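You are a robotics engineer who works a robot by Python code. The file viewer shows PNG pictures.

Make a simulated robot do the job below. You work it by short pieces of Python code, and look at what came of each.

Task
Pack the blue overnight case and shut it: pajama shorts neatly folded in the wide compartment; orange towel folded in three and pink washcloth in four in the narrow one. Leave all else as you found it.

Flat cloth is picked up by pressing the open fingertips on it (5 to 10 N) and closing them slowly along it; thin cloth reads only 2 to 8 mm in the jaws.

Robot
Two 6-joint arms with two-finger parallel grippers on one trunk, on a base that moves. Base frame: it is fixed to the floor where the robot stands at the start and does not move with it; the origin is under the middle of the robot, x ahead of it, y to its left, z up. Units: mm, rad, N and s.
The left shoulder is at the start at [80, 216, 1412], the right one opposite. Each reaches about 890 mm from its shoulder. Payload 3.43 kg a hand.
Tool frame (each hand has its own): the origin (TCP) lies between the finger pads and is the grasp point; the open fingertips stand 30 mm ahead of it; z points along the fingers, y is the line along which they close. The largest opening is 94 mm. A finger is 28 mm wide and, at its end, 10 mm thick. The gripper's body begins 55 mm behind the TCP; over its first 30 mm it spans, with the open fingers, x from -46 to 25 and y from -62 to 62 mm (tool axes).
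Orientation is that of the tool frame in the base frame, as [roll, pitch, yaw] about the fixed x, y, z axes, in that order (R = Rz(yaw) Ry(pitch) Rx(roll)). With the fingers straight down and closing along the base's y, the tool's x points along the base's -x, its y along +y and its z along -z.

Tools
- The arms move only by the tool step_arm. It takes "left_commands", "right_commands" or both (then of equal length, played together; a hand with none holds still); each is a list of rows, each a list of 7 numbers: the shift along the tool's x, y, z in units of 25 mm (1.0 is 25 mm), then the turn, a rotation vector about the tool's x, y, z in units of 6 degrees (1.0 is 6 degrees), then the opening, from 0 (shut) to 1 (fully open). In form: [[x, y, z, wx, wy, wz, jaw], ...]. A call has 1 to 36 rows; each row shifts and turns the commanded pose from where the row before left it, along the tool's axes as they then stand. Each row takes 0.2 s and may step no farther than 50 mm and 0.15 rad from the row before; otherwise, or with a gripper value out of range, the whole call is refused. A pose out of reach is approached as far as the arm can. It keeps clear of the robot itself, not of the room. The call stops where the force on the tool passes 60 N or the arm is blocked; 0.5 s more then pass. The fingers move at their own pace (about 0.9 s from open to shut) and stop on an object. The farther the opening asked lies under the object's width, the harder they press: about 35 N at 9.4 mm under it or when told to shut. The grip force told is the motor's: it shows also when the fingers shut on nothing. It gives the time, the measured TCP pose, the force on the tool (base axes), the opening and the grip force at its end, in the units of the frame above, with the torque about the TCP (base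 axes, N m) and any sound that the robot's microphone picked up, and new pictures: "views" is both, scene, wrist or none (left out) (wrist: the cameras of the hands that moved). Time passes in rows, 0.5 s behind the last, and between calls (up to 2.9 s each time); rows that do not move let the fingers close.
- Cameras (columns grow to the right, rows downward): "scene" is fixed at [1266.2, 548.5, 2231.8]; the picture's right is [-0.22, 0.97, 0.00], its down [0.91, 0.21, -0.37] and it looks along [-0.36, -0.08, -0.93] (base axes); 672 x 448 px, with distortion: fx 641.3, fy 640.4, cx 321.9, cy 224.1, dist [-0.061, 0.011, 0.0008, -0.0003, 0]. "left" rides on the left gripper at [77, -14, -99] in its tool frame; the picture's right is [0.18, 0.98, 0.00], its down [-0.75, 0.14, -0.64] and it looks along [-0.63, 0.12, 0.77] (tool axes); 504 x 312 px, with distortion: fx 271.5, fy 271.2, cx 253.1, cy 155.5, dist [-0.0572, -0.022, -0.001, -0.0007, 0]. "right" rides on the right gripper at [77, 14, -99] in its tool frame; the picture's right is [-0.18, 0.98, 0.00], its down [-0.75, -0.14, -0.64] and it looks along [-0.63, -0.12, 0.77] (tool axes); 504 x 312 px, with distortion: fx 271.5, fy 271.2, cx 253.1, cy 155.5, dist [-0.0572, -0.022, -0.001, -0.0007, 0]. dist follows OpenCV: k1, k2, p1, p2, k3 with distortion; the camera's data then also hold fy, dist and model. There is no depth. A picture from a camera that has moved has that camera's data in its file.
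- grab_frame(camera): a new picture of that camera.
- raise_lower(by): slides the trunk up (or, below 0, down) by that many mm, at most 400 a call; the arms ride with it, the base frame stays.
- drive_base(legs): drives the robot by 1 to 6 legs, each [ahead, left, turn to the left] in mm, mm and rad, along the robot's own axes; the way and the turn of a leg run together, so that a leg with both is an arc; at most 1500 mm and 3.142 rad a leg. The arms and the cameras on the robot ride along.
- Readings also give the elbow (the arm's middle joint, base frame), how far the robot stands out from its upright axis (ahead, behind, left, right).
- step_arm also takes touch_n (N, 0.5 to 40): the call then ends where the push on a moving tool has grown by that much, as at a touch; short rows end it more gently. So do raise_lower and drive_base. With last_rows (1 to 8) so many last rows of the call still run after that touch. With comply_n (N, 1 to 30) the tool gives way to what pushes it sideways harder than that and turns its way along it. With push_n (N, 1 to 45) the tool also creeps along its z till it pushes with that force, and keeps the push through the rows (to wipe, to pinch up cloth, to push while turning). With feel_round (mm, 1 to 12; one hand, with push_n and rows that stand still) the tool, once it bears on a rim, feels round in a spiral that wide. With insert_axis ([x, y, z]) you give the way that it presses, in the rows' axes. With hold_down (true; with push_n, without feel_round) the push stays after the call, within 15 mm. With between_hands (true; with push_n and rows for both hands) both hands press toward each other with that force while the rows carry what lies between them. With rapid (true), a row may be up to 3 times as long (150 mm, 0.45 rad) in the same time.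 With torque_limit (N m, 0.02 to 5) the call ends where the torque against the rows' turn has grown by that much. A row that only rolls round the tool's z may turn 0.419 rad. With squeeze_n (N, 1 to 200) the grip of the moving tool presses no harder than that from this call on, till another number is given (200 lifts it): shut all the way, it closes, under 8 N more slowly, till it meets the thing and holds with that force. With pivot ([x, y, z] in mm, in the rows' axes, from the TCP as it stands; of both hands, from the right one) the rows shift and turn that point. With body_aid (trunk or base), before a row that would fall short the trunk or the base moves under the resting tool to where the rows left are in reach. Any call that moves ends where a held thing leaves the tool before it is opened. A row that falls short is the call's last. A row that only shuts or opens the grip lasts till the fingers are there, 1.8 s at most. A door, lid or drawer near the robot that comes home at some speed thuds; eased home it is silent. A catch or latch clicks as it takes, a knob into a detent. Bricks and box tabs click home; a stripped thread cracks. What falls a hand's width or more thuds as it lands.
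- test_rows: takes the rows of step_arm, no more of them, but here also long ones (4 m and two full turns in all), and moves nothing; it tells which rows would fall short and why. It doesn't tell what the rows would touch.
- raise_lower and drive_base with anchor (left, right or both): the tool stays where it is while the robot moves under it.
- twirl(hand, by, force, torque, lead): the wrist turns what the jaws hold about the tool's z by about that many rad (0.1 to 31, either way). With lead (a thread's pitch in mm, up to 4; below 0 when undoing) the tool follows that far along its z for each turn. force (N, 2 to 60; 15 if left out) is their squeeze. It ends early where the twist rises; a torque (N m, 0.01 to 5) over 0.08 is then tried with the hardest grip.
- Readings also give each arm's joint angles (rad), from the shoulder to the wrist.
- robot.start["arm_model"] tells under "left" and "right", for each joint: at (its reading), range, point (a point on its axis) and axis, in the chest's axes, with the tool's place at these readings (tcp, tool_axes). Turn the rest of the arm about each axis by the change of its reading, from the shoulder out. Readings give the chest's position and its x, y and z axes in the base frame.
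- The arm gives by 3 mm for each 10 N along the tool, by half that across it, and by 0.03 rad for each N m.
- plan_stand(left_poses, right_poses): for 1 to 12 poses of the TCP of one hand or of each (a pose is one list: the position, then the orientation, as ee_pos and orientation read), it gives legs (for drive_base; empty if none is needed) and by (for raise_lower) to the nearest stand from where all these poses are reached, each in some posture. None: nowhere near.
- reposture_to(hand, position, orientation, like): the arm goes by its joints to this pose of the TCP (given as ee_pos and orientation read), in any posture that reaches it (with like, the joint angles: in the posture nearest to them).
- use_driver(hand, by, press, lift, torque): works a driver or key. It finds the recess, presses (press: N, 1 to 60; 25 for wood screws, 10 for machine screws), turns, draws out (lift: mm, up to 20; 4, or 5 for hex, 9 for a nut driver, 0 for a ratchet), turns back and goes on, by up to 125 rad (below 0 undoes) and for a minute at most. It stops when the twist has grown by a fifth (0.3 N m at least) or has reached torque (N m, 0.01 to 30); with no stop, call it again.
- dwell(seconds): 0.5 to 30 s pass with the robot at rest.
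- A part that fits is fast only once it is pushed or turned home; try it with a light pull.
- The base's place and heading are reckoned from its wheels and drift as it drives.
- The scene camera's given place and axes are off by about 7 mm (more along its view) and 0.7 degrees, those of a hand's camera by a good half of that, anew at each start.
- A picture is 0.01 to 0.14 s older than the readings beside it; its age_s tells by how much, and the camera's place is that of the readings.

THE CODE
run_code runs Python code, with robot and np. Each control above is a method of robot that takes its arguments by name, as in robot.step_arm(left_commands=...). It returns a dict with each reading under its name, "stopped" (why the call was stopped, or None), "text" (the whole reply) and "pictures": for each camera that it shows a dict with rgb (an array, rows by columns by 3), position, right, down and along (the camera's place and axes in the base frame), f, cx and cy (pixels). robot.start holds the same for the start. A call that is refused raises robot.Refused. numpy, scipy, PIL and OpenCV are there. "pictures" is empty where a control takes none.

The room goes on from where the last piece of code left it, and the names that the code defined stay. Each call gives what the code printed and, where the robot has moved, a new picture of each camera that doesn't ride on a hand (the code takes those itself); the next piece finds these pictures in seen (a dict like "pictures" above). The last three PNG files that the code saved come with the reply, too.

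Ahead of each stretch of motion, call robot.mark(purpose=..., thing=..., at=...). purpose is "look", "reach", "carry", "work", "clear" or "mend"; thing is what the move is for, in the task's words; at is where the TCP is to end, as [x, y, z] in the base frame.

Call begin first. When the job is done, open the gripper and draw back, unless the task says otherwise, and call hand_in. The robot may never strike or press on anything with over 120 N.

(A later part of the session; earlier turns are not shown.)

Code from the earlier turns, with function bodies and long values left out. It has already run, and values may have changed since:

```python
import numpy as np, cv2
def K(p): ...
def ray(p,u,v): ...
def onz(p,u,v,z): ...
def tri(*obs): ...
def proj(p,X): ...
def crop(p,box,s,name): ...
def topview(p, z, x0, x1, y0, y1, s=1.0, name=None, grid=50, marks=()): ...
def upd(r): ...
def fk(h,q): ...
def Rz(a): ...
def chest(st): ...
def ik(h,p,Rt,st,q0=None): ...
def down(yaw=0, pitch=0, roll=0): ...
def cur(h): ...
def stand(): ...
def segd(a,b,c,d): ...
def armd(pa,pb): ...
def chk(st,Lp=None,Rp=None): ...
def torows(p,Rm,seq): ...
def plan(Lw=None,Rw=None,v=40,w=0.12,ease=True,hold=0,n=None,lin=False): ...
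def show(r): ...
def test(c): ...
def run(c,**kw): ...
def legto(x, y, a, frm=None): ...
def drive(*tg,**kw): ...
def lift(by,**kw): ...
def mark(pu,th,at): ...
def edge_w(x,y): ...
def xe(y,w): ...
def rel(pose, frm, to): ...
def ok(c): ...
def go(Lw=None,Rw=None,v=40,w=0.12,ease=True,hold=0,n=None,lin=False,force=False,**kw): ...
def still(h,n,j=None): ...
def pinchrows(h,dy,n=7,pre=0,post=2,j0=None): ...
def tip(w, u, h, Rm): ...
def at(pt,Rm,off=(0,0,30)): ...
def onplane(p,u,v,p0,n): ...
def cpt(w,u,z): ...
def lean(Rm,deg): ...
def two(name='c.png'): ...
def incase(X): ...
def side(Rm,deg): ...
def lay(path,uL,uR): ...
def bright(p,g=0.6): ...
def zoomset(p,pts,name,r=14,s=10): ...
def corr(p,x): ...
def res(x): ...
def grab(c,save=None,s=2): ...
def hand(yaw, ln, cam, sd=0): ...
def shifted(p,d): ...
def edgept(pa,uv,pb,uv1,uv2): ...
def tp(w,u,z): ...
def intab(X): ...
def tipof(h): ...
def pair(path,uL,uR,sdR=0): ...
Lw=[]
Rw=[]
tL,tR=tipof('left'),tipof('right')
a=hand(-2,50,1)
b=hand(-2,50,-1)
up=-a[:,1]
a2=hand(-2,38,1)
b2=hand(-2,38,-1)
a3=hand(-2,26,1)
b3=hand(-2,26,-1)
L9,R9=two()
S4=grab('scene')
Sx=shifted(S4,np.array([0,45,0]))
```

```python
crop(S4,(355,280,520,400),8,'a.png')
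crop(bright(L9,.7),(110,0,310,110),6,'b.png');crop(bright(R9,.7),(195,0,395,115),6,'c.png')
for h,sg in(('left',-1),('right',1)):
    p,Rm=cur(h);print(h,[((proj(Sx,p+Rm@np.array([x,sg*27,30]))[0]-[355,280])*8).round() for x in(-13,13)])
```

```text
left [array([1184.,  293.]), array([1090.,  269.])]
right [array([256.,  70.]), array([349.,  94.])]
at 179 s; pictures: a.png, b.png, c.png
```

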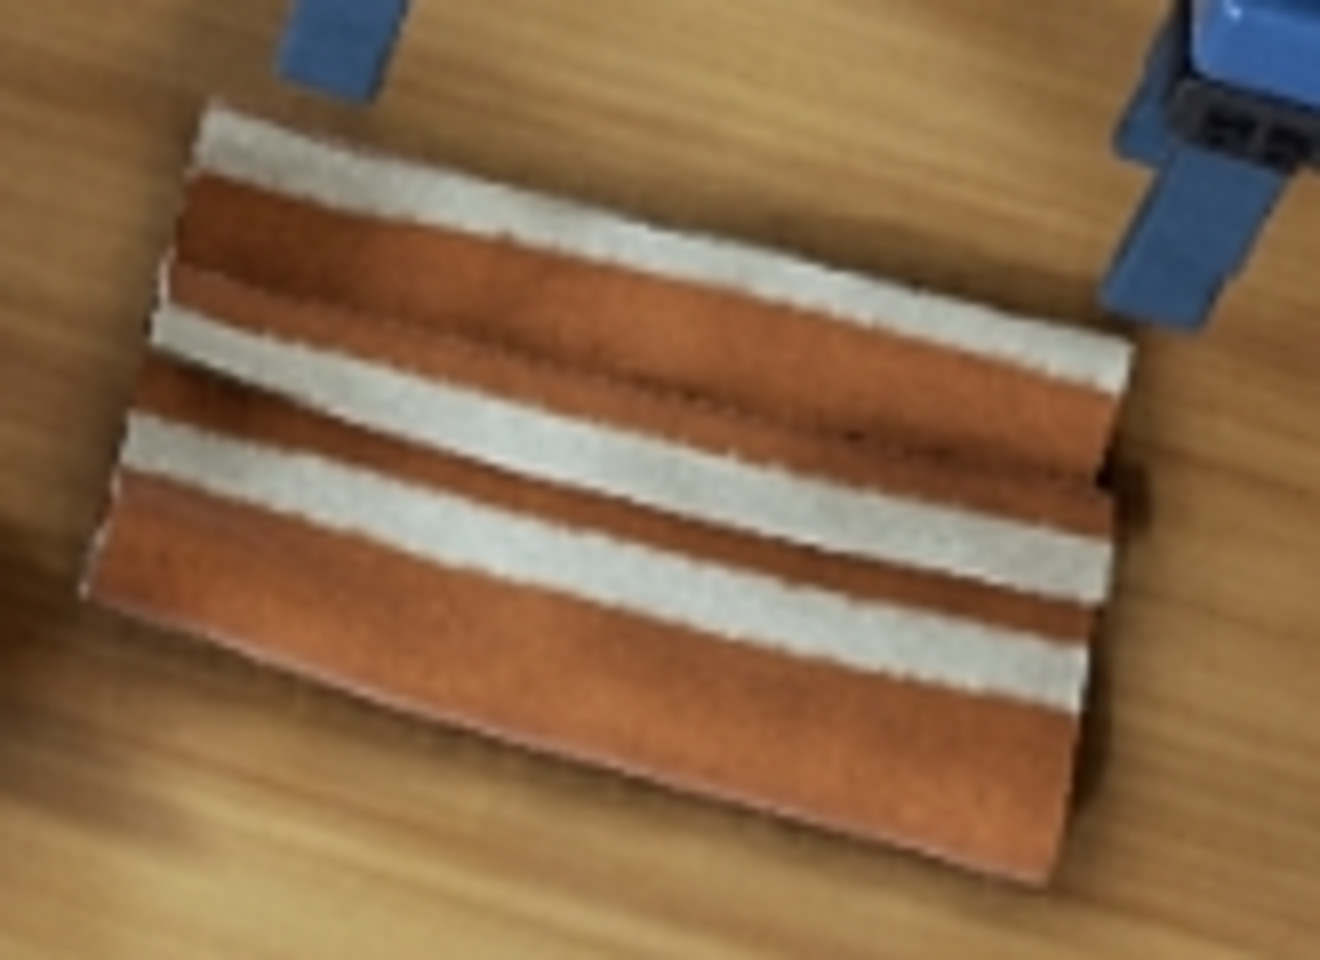

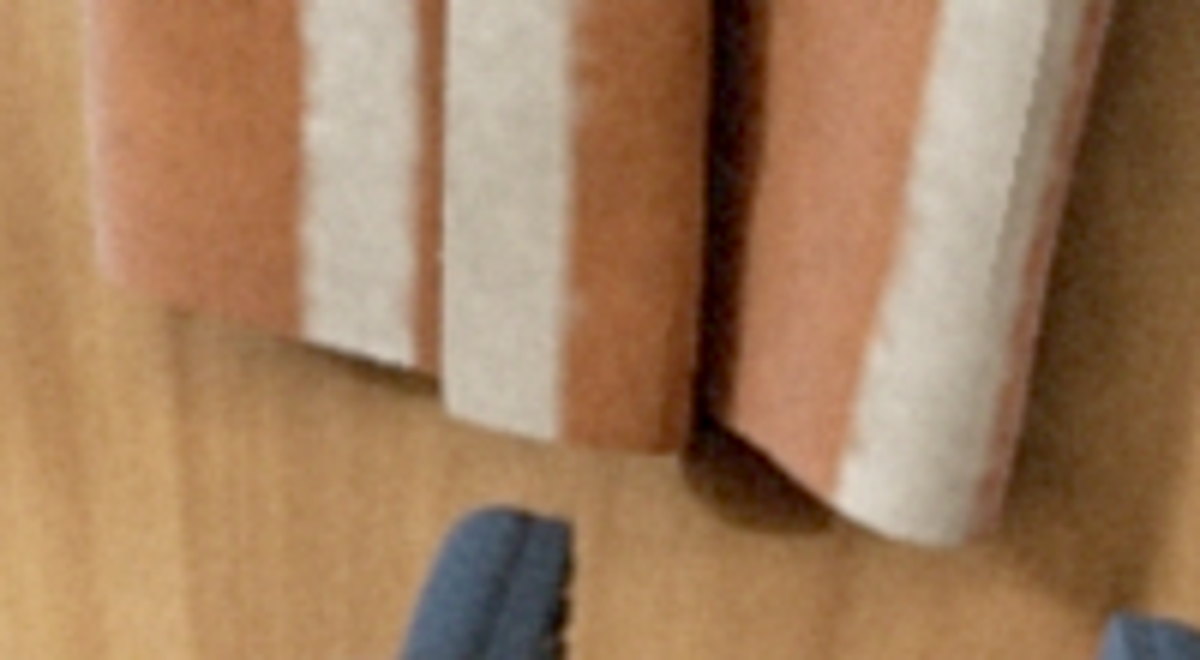

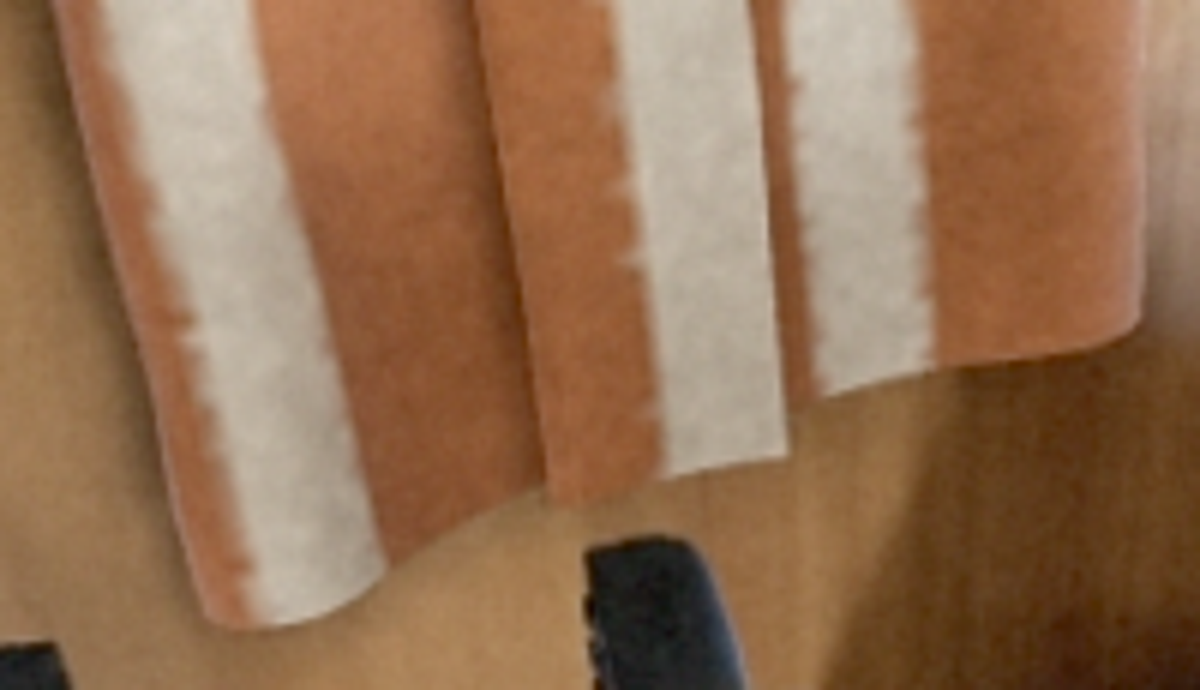

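```python
SL=shifted(S4,np.array([-9,39.5,0]));SR=shifted(S4,np.array([-1.5,38.5,0]))
def sc(u,v): return (u/8+355,v/8+280)
for nm,s_,l_ in (('flap edge',(1106,603),(445,413)),('flap stripe',(1112,548),(560,441)),('5th near',(1088,650),(413,369)),('5th far',(1080,714),(303,342)),('2nd',(1122,397),(836,503))):
    print('L',nm,tri((SL,*sc(*s_)),(L9,l_[0]/6+110,l_[1]/6)))
for nm,s_,l_ in (('flap edge',(150,343),(790,456)),('flap stripe',(162,305),(662,478)),('5th near',(132,412),(820,396)),('5th far',(120,468),(935,369)),('2nd',(192,170),(387,570))):
    print('R',nm,tri((SR,*sc(*s_)),(R9,l_[0]/6+195,l_[1]/6)))
```

```text
L flap edge (array([923.6, 904.7, 807.5]), [2.3, 2.3])
L flap stripe (array([907.1, 904.9, 803.7]), [2.1, 2.1])
L 5th near (array([935.8, 903.8, 799.1]), [2.7, 2.7])
L 5th far (array([954.3, 904. , 801.3]), [3.1, 3.1])
L 2nd (array([864.4, 900.7, 804.5]), [0.9, 0.9])
R flap edge (array([923. , 630.6, 815.6]), [4.2, 4.2])
R flap stripe (array([908.5, 631. , 805.8]), [3.0, 3.0])
R 5th near (array([939.8, 629.7, 801.4]), [3.8, 3.8])
R 5th far (array([957.1, 629.4, 806.8]), [3.7, 3.7])
R 2nd (array([866.6, 631.6, 799.6]), [3.0, 3.0])
at 179 s; pictures: none, as the robot has not moved
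```

```python
mark('mend','orange towel',[870,690,850])
a=down(-2,10);off=(13,0,30)
am=down(38,18);bm=down(-42,18)
go([(at([900,872,856],am),am,.6),(at([938,845,825],a,off),a,.65),(at([938,845,805],a,off),a,.65)],[(at([898,672,856],bm),bm,.6),(at([938,690,827],a,off),a,.65),(at([938,690,807],a,off),a,.65)],v=22,w=.14)
L9,R9=two()
```

```text
TEST FAIL 15 rows: left hand would fall short: row 7, 8 (row 7: joint 5 at its end (1 is at the shoulder); short by 10.0 mm and 0.14 rad; another posture of the arm reaches the last pose; with body_aid the robot looks for a place from which the rows are in reach)
right hand would fall short: row 7 (row 7: joint 5 at its end (1 is at the shoulder); short by 5.0 mm and 0.07 rad; another posture of the arm reaches the last pose; with body_aid the robot looks for a place from which the rows are in reach)
Traceback (most recent call last):
  File "code82", line 5, in <module>
    go([(at([900,872,856],am),am,.6),(at([938,845,825],a,off),a,.65),(at([938,845,805],a,off),a,.65)],[(at([898,672,856],bm),bm,.6),(at([938,690,827],a,off),a,.65),(at([938,690,807],a,off),a,.65)],v=22,w=.14)
    ~~^^^^^^^^^^^^^^^^^^^^^^^^^^^^^^^^^^^^^^^^^^^^^^^^^^^^^^^^^^^^^^^^^^^^^^^^^^^^^^^^^^^^^^^^^^^^^^^^^^^^^^^^^^^^^^^^^^^^^^^^^^^^^^^^^^^^^^^^^^^^^^^^^^^^^^^^^^^^^^^^^^^^^^^^^^^^^^^^^^^^^^^^^^^^^^^^^^^^^^^^^^
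  File "code10", line 8, in go
    if not ok(c) and not force: raise RuntimeError('would fall short')
                                ^^^^^^^^^^^^^^^^^^^^^^^^^^^^^^^^^^^^^^
RuntimeError: would fall short
at 179 s; pictures: scene
```

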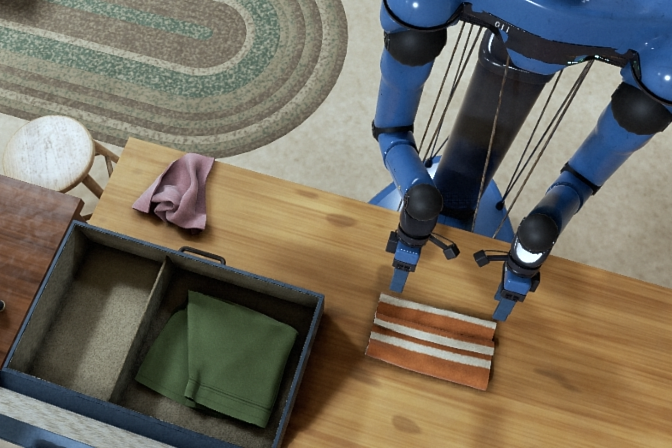

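```python
am=lean(down(40),19);bm=lean(down(-44),19)
go([(at([900,872,850],am),am,.6),(at([938,845,825],a,off),a,.65),(at([938,845,805],a,off),a,.65)],[(at([898,672,850],bm),bm,.6),(at([938,690,827],a,off),a,.65),(at([938,690,807],a,off),a,.65)],v=22,w=.14)
L9,R9=two()
```

```text
left: [945.5, 844.4, 836.7] o[3.136, 0.169, 3.103] F[0.2, 1.3, 1.3] w61.6 g0.0
right: [945.3, 689.3, 838.2] o[3.141, 0.171, 3.105] F[-2.0, 0.6, -0.1] w61.8 g0.0
stand [432.4, 785.2, -0.065] chest z 1274.5 t 182.6 stopped: None
  | left joints allow a turn about the tool's z of: [3.316, -2.618]
  | right joints allow a turn about the tool's z of: [2.618, -3.316]
at 183 s; pictures: scene, c.png
```

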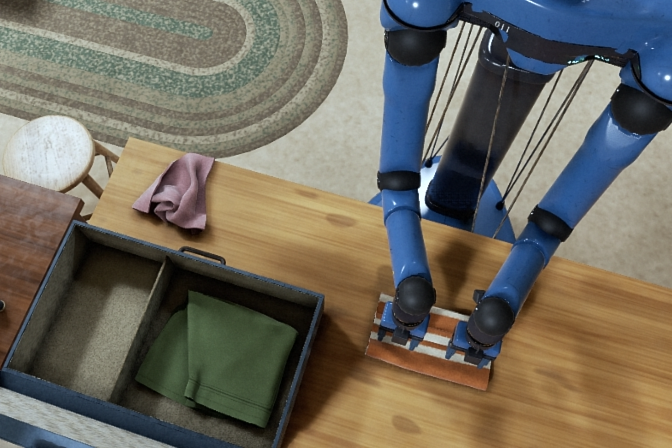

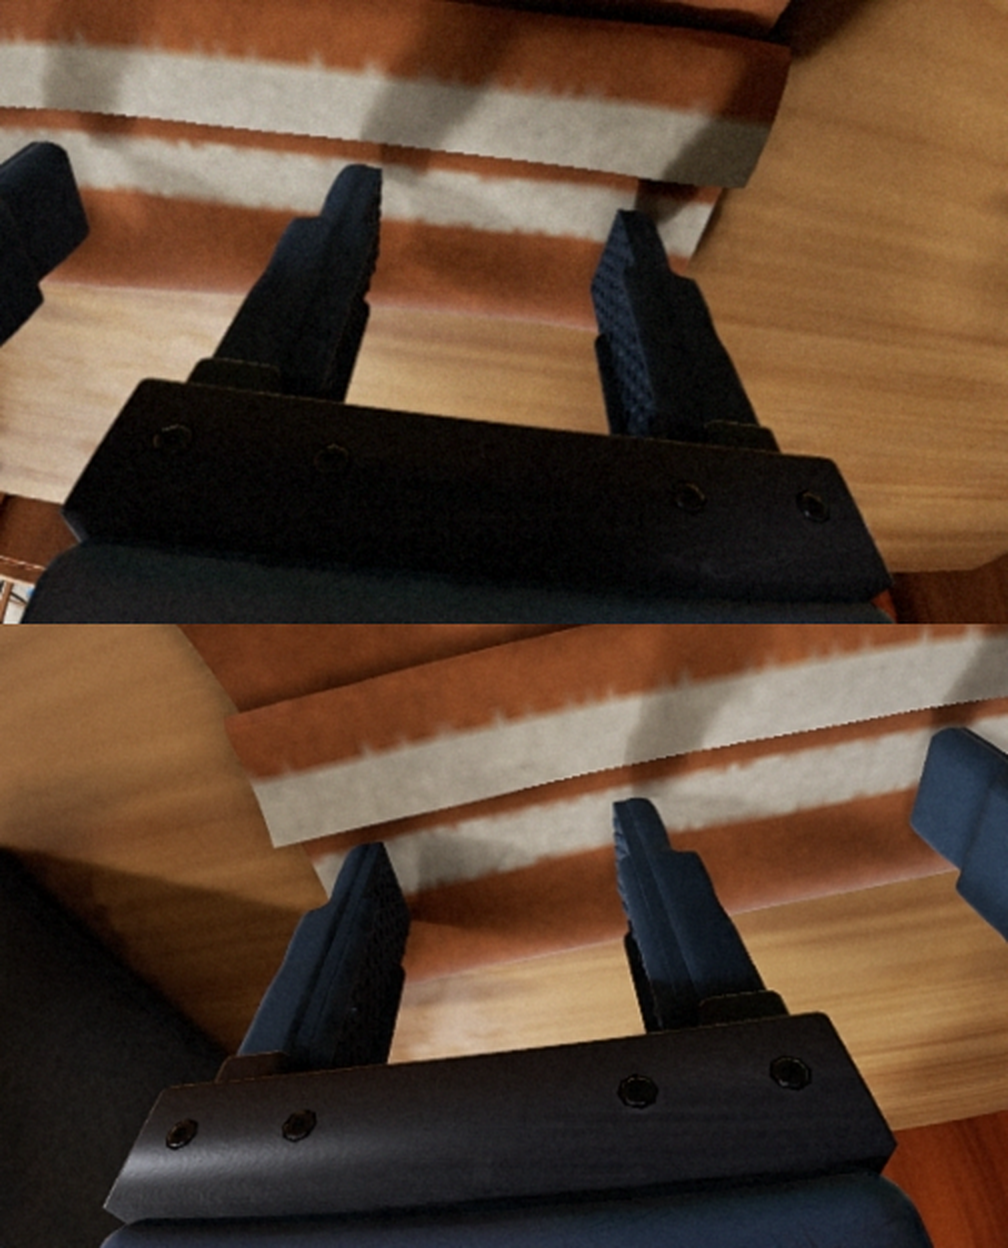

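```python
go([(at([898,846,806],a,off),a,.65)],[(at([898,691,807],a,off),a,.65)],v=10)
L9,R9=two()
```

```text
left: [905.9, 847.2, 837.4] o[-3.138, 0.175, 3.105] F[1.2, 1.7, 0.7] w60.6 g0.0
right: [906.2, 691.7, 838.5] o[3.14, 0.175, 3.103] F[0.3, 0.6, -1.1] w60.6 g0.0
stand [432.4, 785.2, -0.065] chest z 1274.5 t 184.4 stopped: None
  | left joints allow a turn about the tool's z of: [3.316, -2.618]
  | right joints allow a turn about the tool's z of: [2.618, -3.316]
at 184 s; pictures: scene, c.png
```

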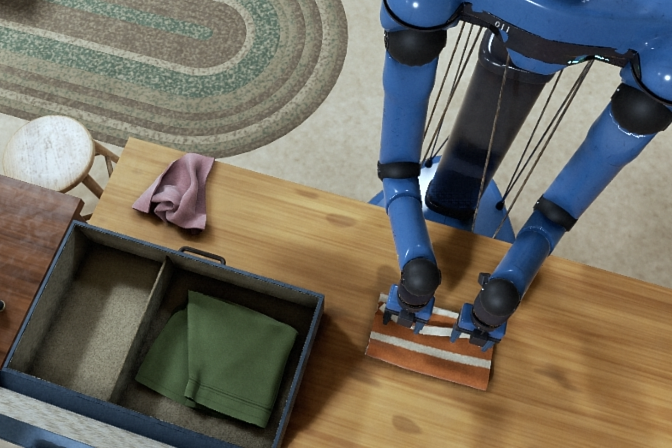

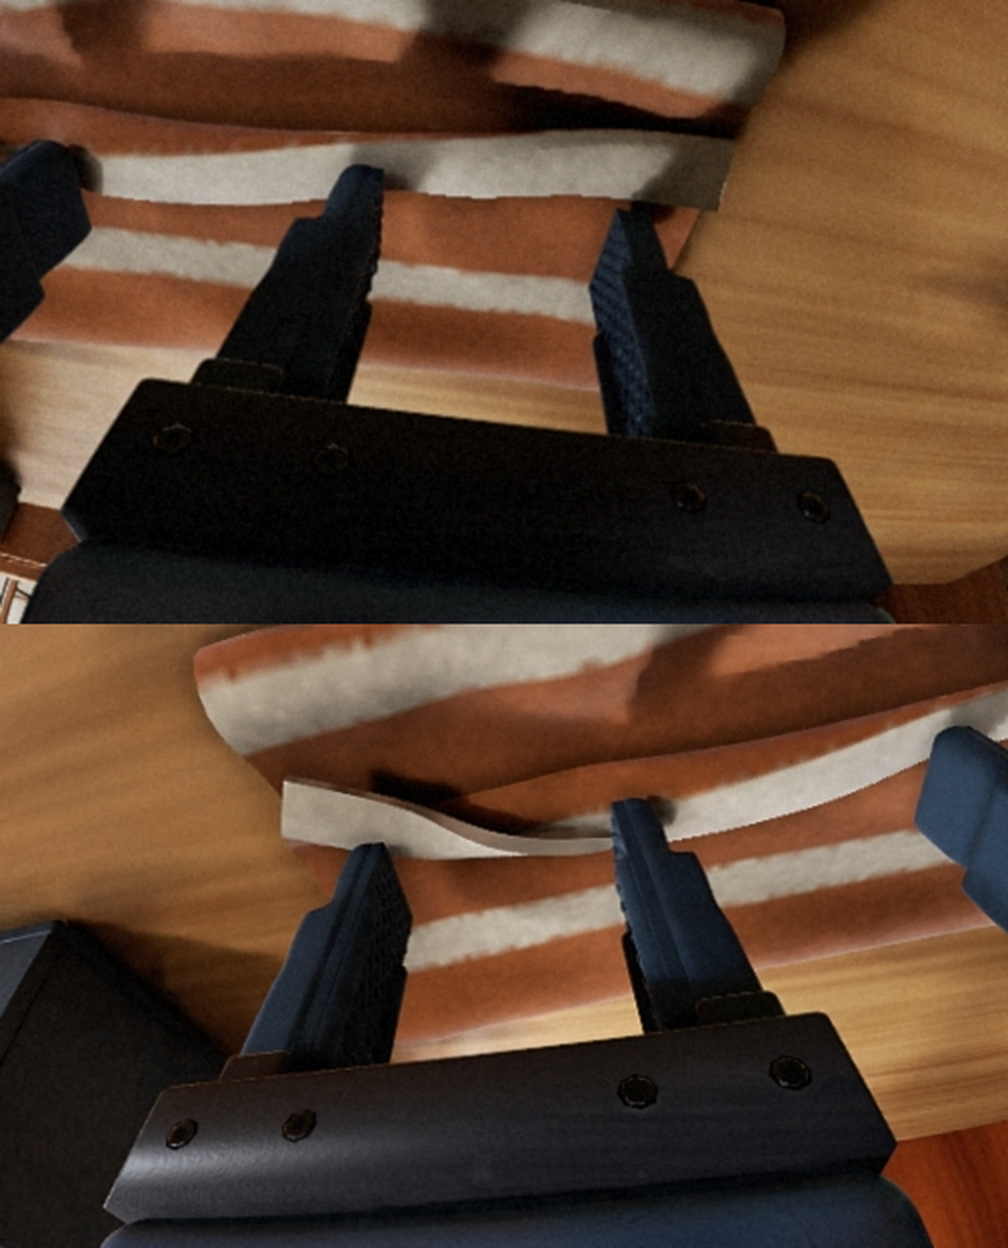

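```python
go([(at([874,847,809],a,off),a,.65)],[(at([874,692,809],a,off),a,.65)],v=8)
L9,R9=two()
```

```text
left: [881.5, 846.4, 840.8] o[-3.138, 0.176, 3.105] F[1.6, -0.4, -0.3] w60.6 g0.0
right: [881.3, 690.9, 840.7] o[3.14, 0.175, 3.103] F[-1.0, 0.3, -0.3] w60.6 g0.2
stand [432.4, 785.2, -0.065] chest z 1274.5 t 185.9 stopped: None
  | left joints allow a turn about the tool's z of: [3.316, -2.618]
  | right joints allow a turn about the tool's z of: [2.618, -3.316]
at 186 s; pictures: scene, c.png
```

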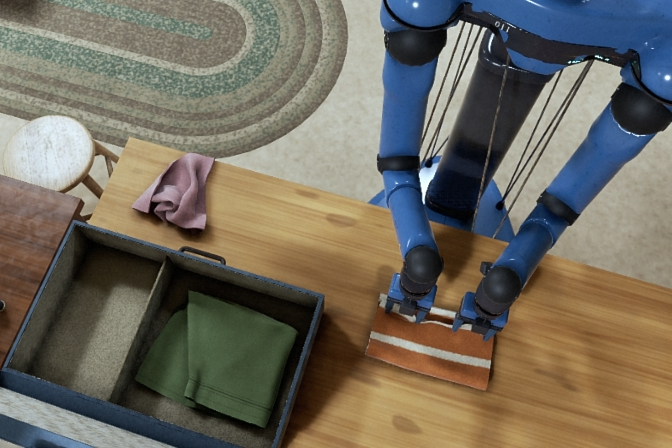

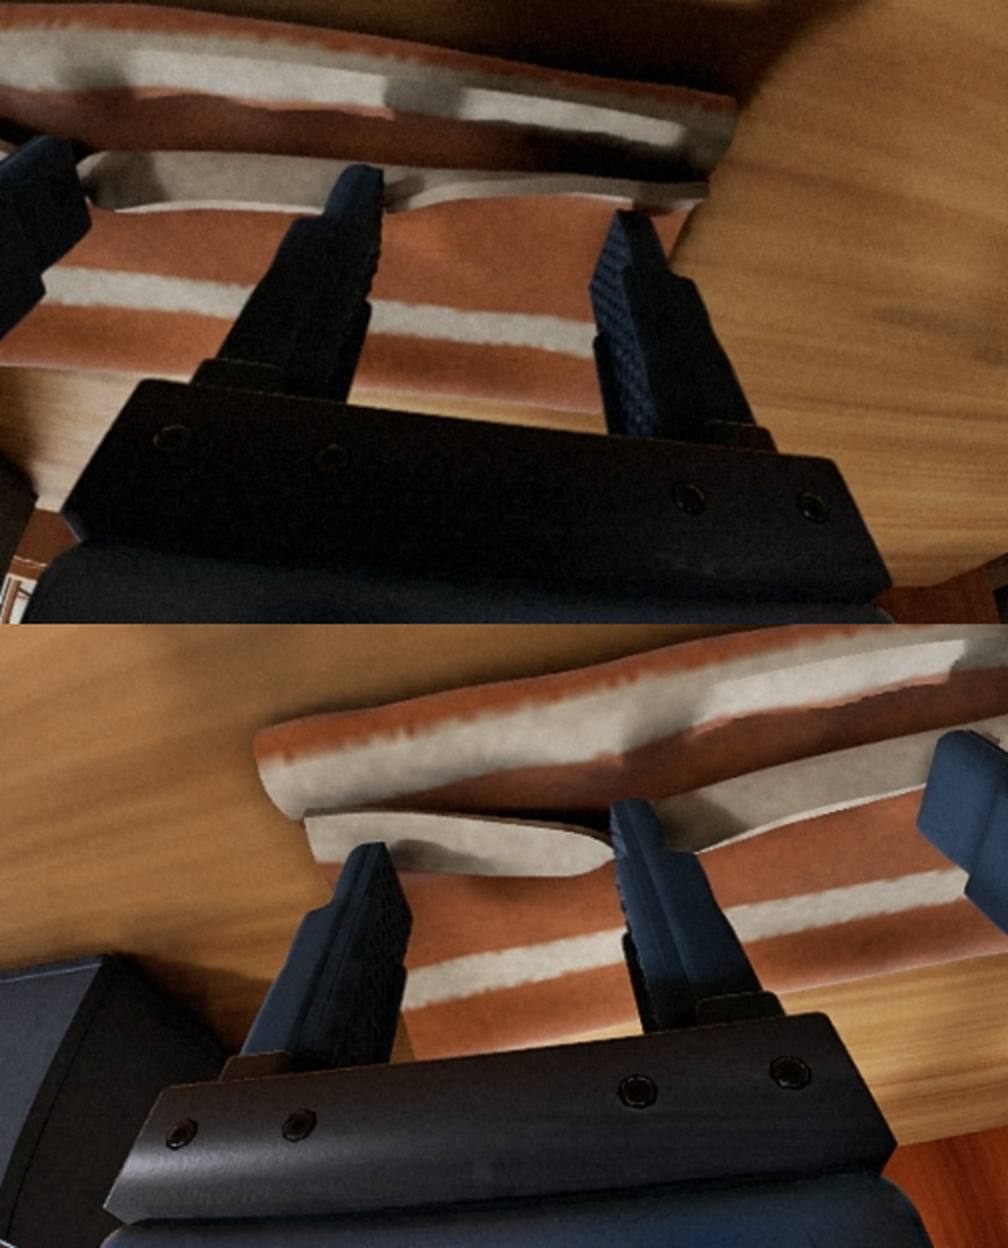

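```python
mark('reach','orange towel',[922,662,825])
a2=down(-2,12)
go([(at([868,847,822],a2,off),a2,.65),(at([895,860,845],a2),a2,.65),(at([920,870,842],down(-2,8)),down(-2,8),.65)],[(at([868,692,822],a2,off),a2,.65),(at([895,675,845],a2),a2,.65),(at([920,664,842],down(-2,8)),down(-2,8),.65)],v=16)
L9,R9=two()
S4=grab('scene');crop(S4,(340,260,540,410),6,'a.png')
```

```text
TEST FAIL 7 rows: left hand would fall short: row 5, 7 (row 5: joint 5 at its end (1 is at the shoulder); short by 4.0 mm and 0.017 rad; the last pose is in reach with the trunk moved by 50.0 mm; with body_aid the robot looks for a place from which the rows are in reach)
Traceback (most recent call last):
  File "code86", line 4, in <module>
    go([(at([868,847,822],a2,off),a2,.65),(at([895,860,845],a2),a2,.65),(at([920,870,842],down(-2,8)),down(-2,8),.65)],[(at([868,692,822],a2,off),a2,.65),(at([895,675,845],a2),a2,.65),(at([920,664,842],down(-2,8)),down(-2,8),.65)],v=16)
    ~~^^^^^^^^^^^^^^^^^^^^^^^^^^^^^^^^^^^^^^^^^^^^^^^^^^^^^^^^^^^^^^^^^^^^^^^^^^^^^^^^^^^^^^^^^^^^^^^^^^^^^^^^^^^^^^^^^^^^^^^^^^^^^^^^^^^^^^^^^^^^^^^^^^^^^^^^^^^^^^^^^^^^^^^^^^^^^^^^^^^^^^^^^^^^^^^^^^^^^^^^^^^^^^^^^^^^^^^^^^^^^^^^^^^^^^
  File "code10", line 8, in go
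    if not ok(c) and not force: raise RuntimeError('would fall short')
                                ^^^^^^^^^^^^^^^^^^^^^^^^^^^^^^^^^^^^^^
RuntimeError: would fall short
at 186 s; pictures: scene
```

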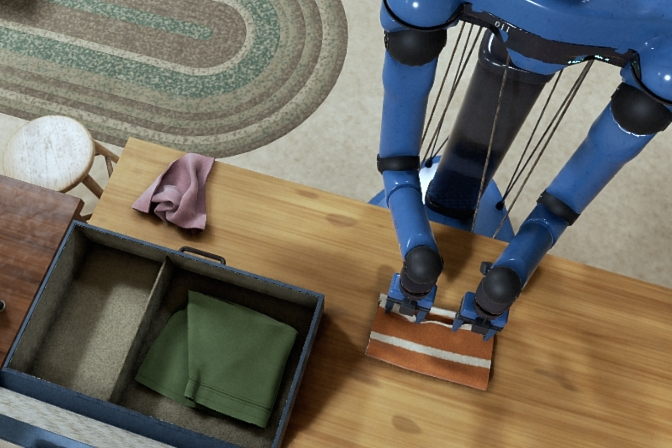

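```python
a2=down(-2,16);a3=down(-2,12)
go([(at([868,847,822],a2,off),a2,.65),(at([895,860,840],a2),a2,.65),(at([922,870,836],a3),a3,.65)],[(at([868,692,822],a2,off),a2,.65),(at([895,675,840],a2),a2,.65),(at([922,664,836],a3),a3,.65)],v=16)
L9,R9=two()
S4=grab('scene');crop(S4,(340,260,540,410),6,'a.png')
```

```text
left: [915.5, 870.0, 865.6] o[3.138, 0.215, 3.11] F[1.4, 0.8, 1.2] w60.6 g0.1
right: [915.9, 664.4, 865.9] o[-3.138, 0.208, 3.115] F[-3.0, 1.4, -1.3] w60.6 g0.1
stand [432.4, 785.2, -0.065] chest z 1274.5 t 187.8 stopped: None
  | left joints allow a turn about the tool's z of: [3.142, -2.618]
  | right joints allow a turn about the tool's z of: [2.618, -3.142]
at 188 s; pictures: scene, c.png, a.png
```

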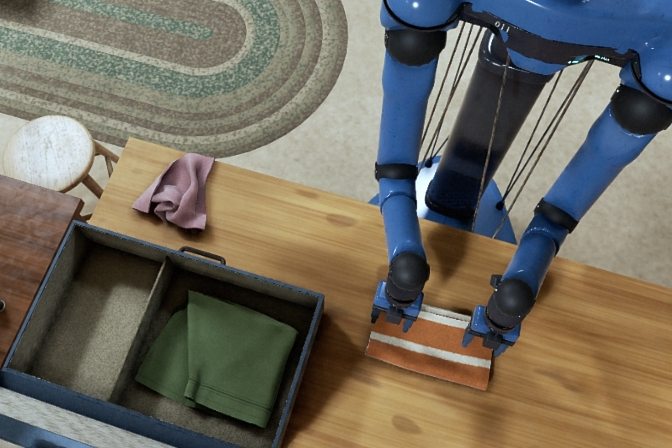

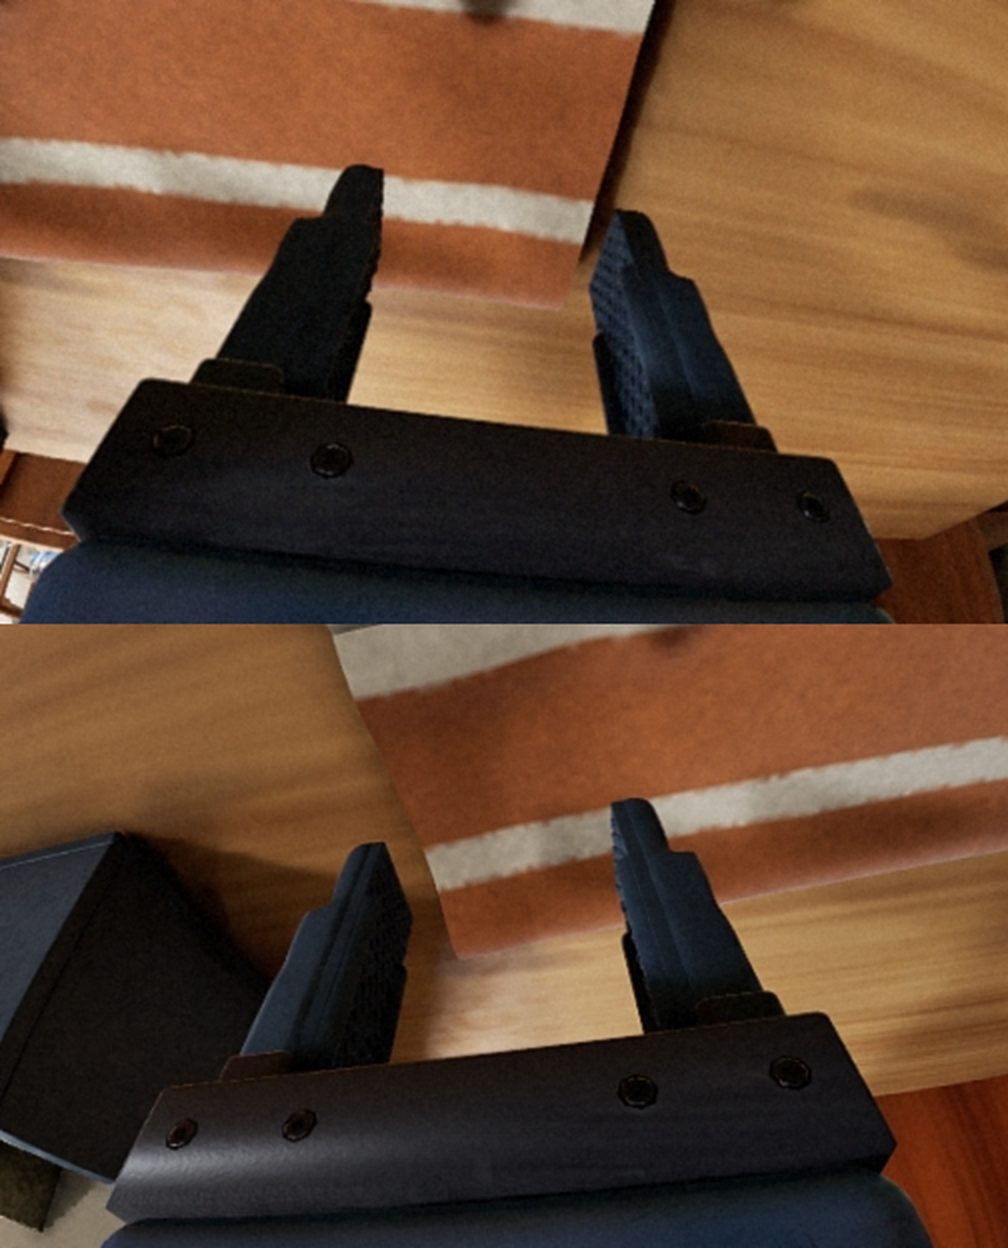

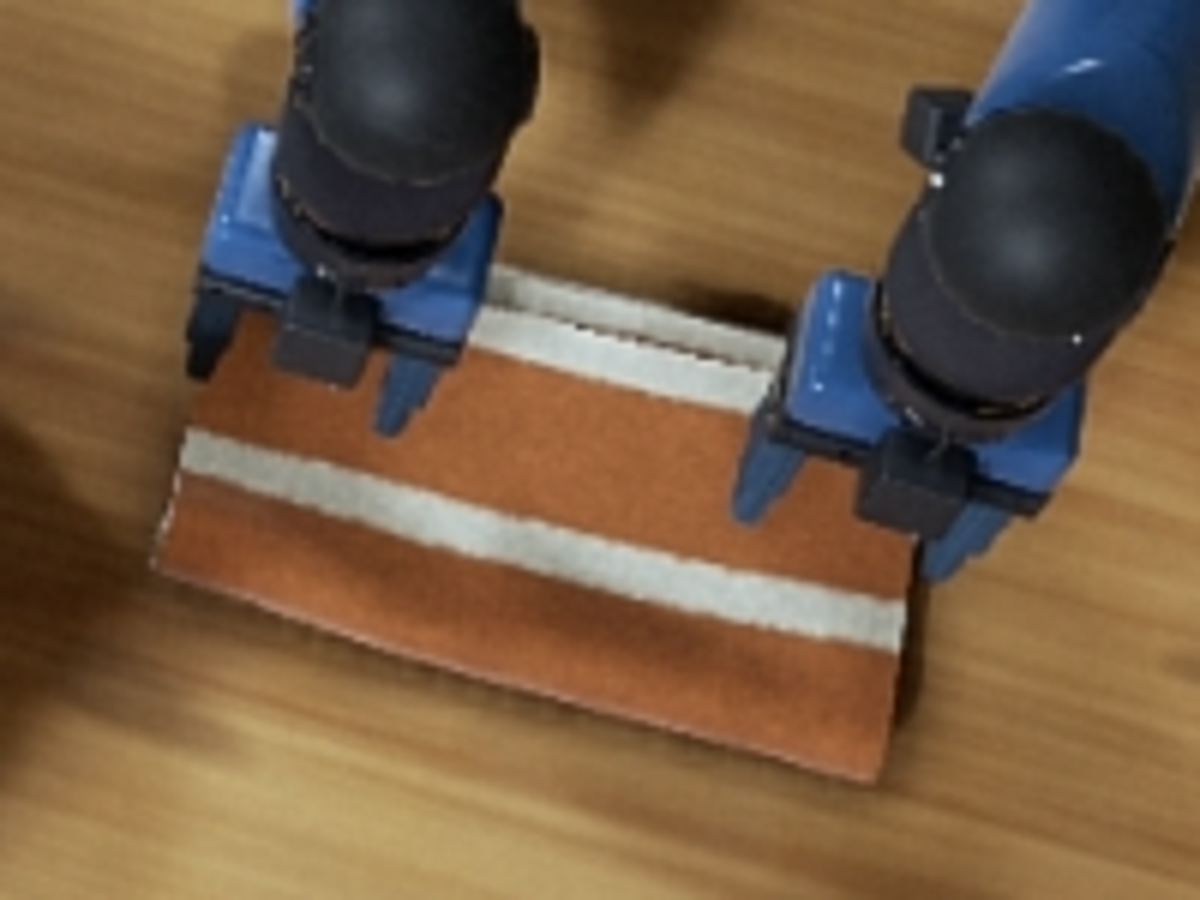

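```python
print([onz(R9,u/2,(v-624)/2,z).round() for u,v,z in((355,700,803),(427,850,802),(440,890,804),(455,957,800))])
b=down(-2,2)
go(None,[(at([920,670,815],down(-2,6)),down(-2,6),.65),(at([919,670,798],b),b,.65)],v=14)
r=run(dict(right_commands=still('right',7)),push_n=8)
R9=grab('right','a.png')
```

```text
[array([883., 631., 803.]), array([942., 633., 802.]), array([961., 632., 804.]), array([1009.,  624.,  800.])]
left: [915.3, 869.9, 865.6] o[3.138, 0.215, 3.11] F[1.5, 0.9, 1.1] w60.6 g0.0
right: [918.8, 670.5, 828.0] o[3.138, 0.033, 3.107] F[-1.4, -1.9, 0.2] w60.6 g0.1
stand [432.4, 785.2, -0.065] chest z 1274.5 t 189.3 stopped: None
  | right joints allow a turn about the tool's z of: [2.618, -3.142]
left: [915.0, 870.0, 865.7] o[3.138, 0.215, 3.11] F[1.7, 0.7, 0.9] w60.6 g0.0
right: [918.4, 670.5, 820.7] o[3.14, 0.033, 3.107] F[-1.3, -1.8, 6.9] w60.6 g0.0
stand [432.4, 785.1, -0.065] chest z 1274.5 t 190.8 stopped: None
  | left_mean force: [1.44, 0.79, 1.06]
  | right_mean force: [-1.17, -1.66, 3.83]
  | right joints allow a turn about the tool's z of: [2.618, -3.142]
at 191 s; pictures: scene, a.png
```

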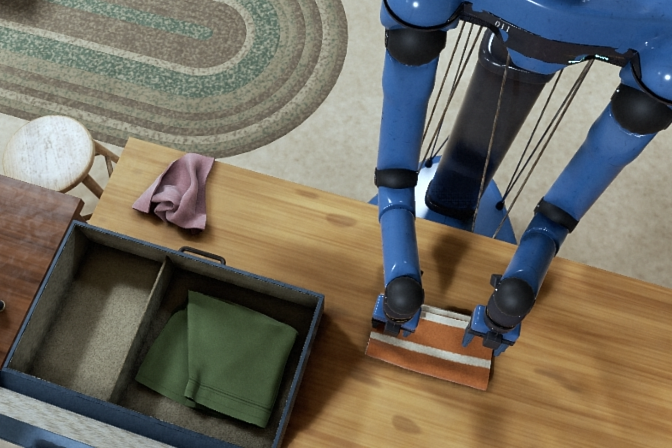

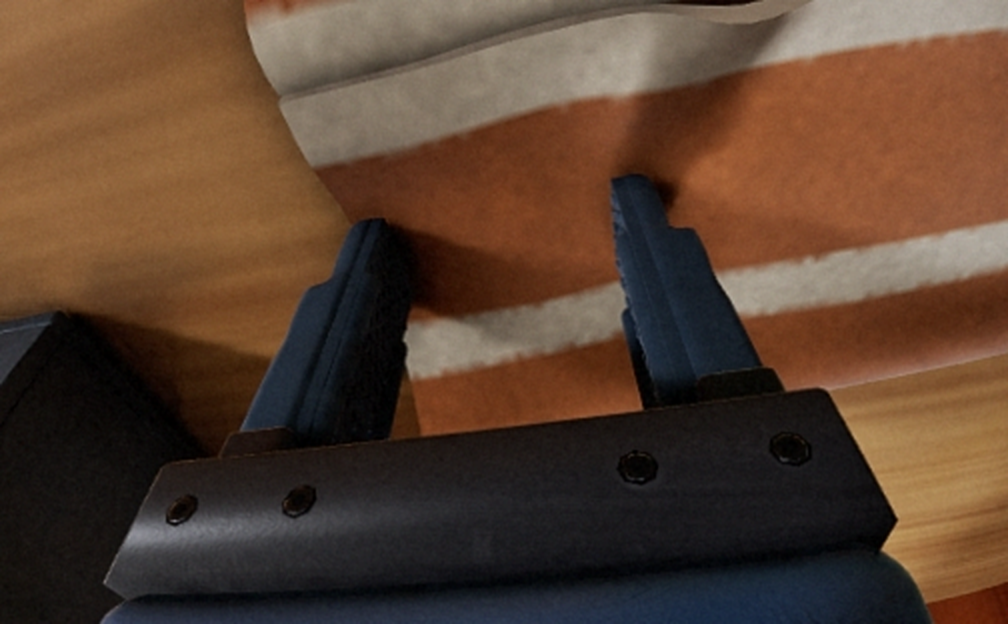

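```python
mark('work','orange towel',[919,690,821])
r=run(dict(right_commands=pinchrows('right',21,n=8)),push_n=9)
R9=grab('right','a.png')
S4=grab('scene');crop(S4,(340,260,540,410),6,'b.png')
```

```text
left: [914.9, 869.7, 865.8] o[3.136, 0.215, 3.11] F[1.5, 0.8, 1.0] w60.6 g0.1
right: [919.4, 690.2, 820.2] o[3.136, 0.04, 3.103] F[-0.9, -4.5, 9.0] w16.0 g33.3
stand [432.4, 785.1, -0.065] chest z 1274.5 t 193.0 stopped: None
  | left_mean force: [1.47, 0.78, 1.06]
  | right_mean force: [-0.21, -4.83, 9.51]
  | right joints allow a turn about the tool's z of: [2.618, -3.316]
at 193 s; pictures: scene, a.png, b.png
```

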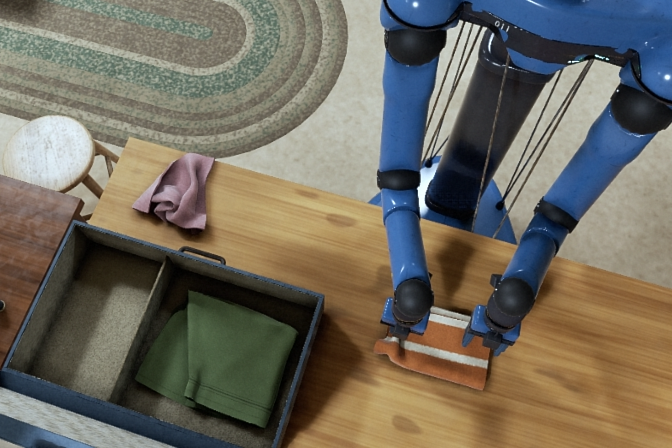

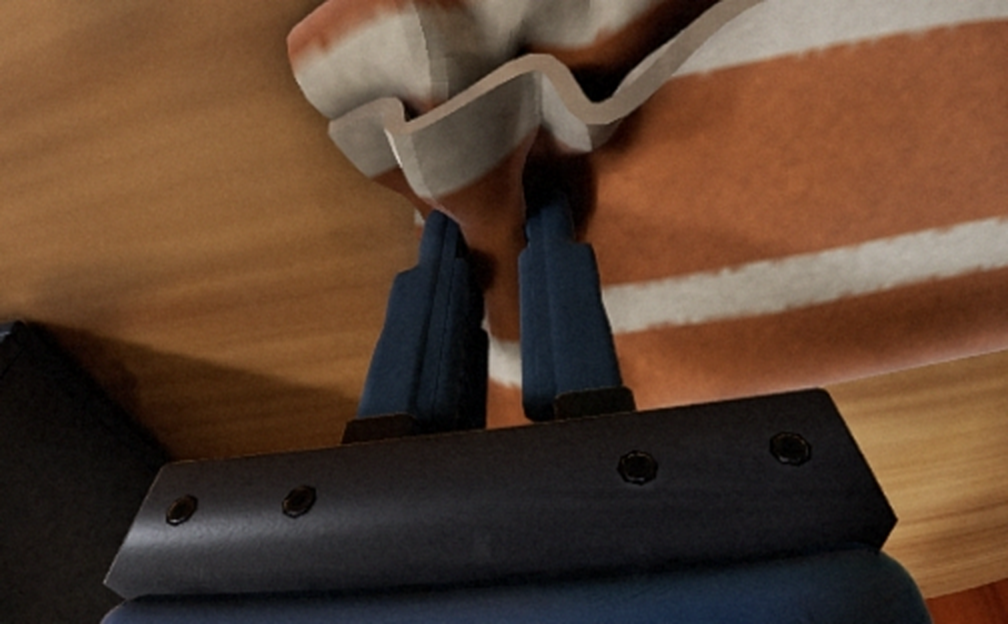

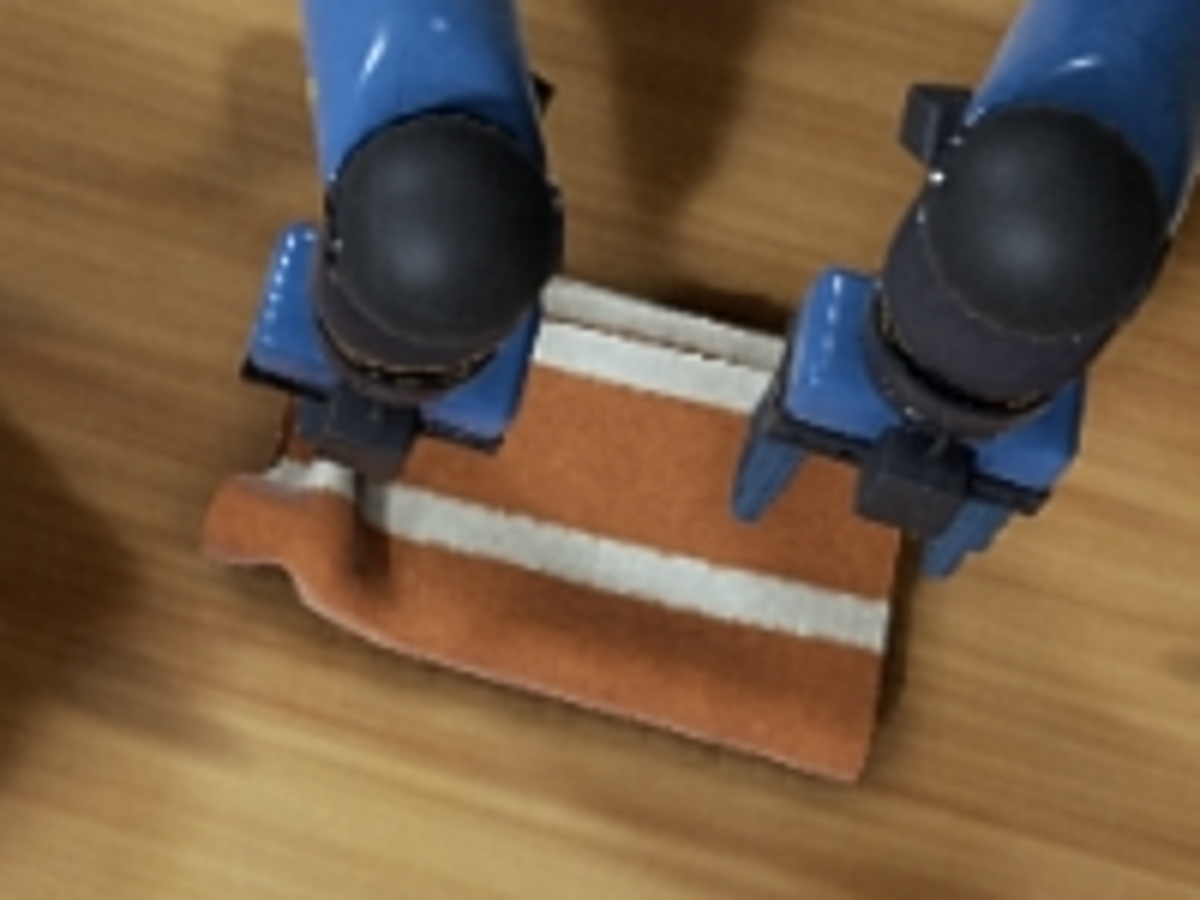

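```python
mark('carry','orange towel',[985,60,850])
lift(165)
L9,R9=two()
S4=grab('scene');crop(S4,(320,230,560,410),5,'b.png')
```

```text
left: [915.3, 869.9, 1029.9] o[3.138, 0.215, 3.11] F[2.2, 0.7, -0.1] w60.6 g0.1
right: [919.6, 691.0, 980.7] o[3.136, 0.037, 3.103] F[-1.1, -0.7, -3.2] w16.0 g33.0
stand [432.4, 785.2, -0.065] chest z 1439.4 t 195.6 stopped: None
at 196 s; pictures: scene, c.png, b.png
```

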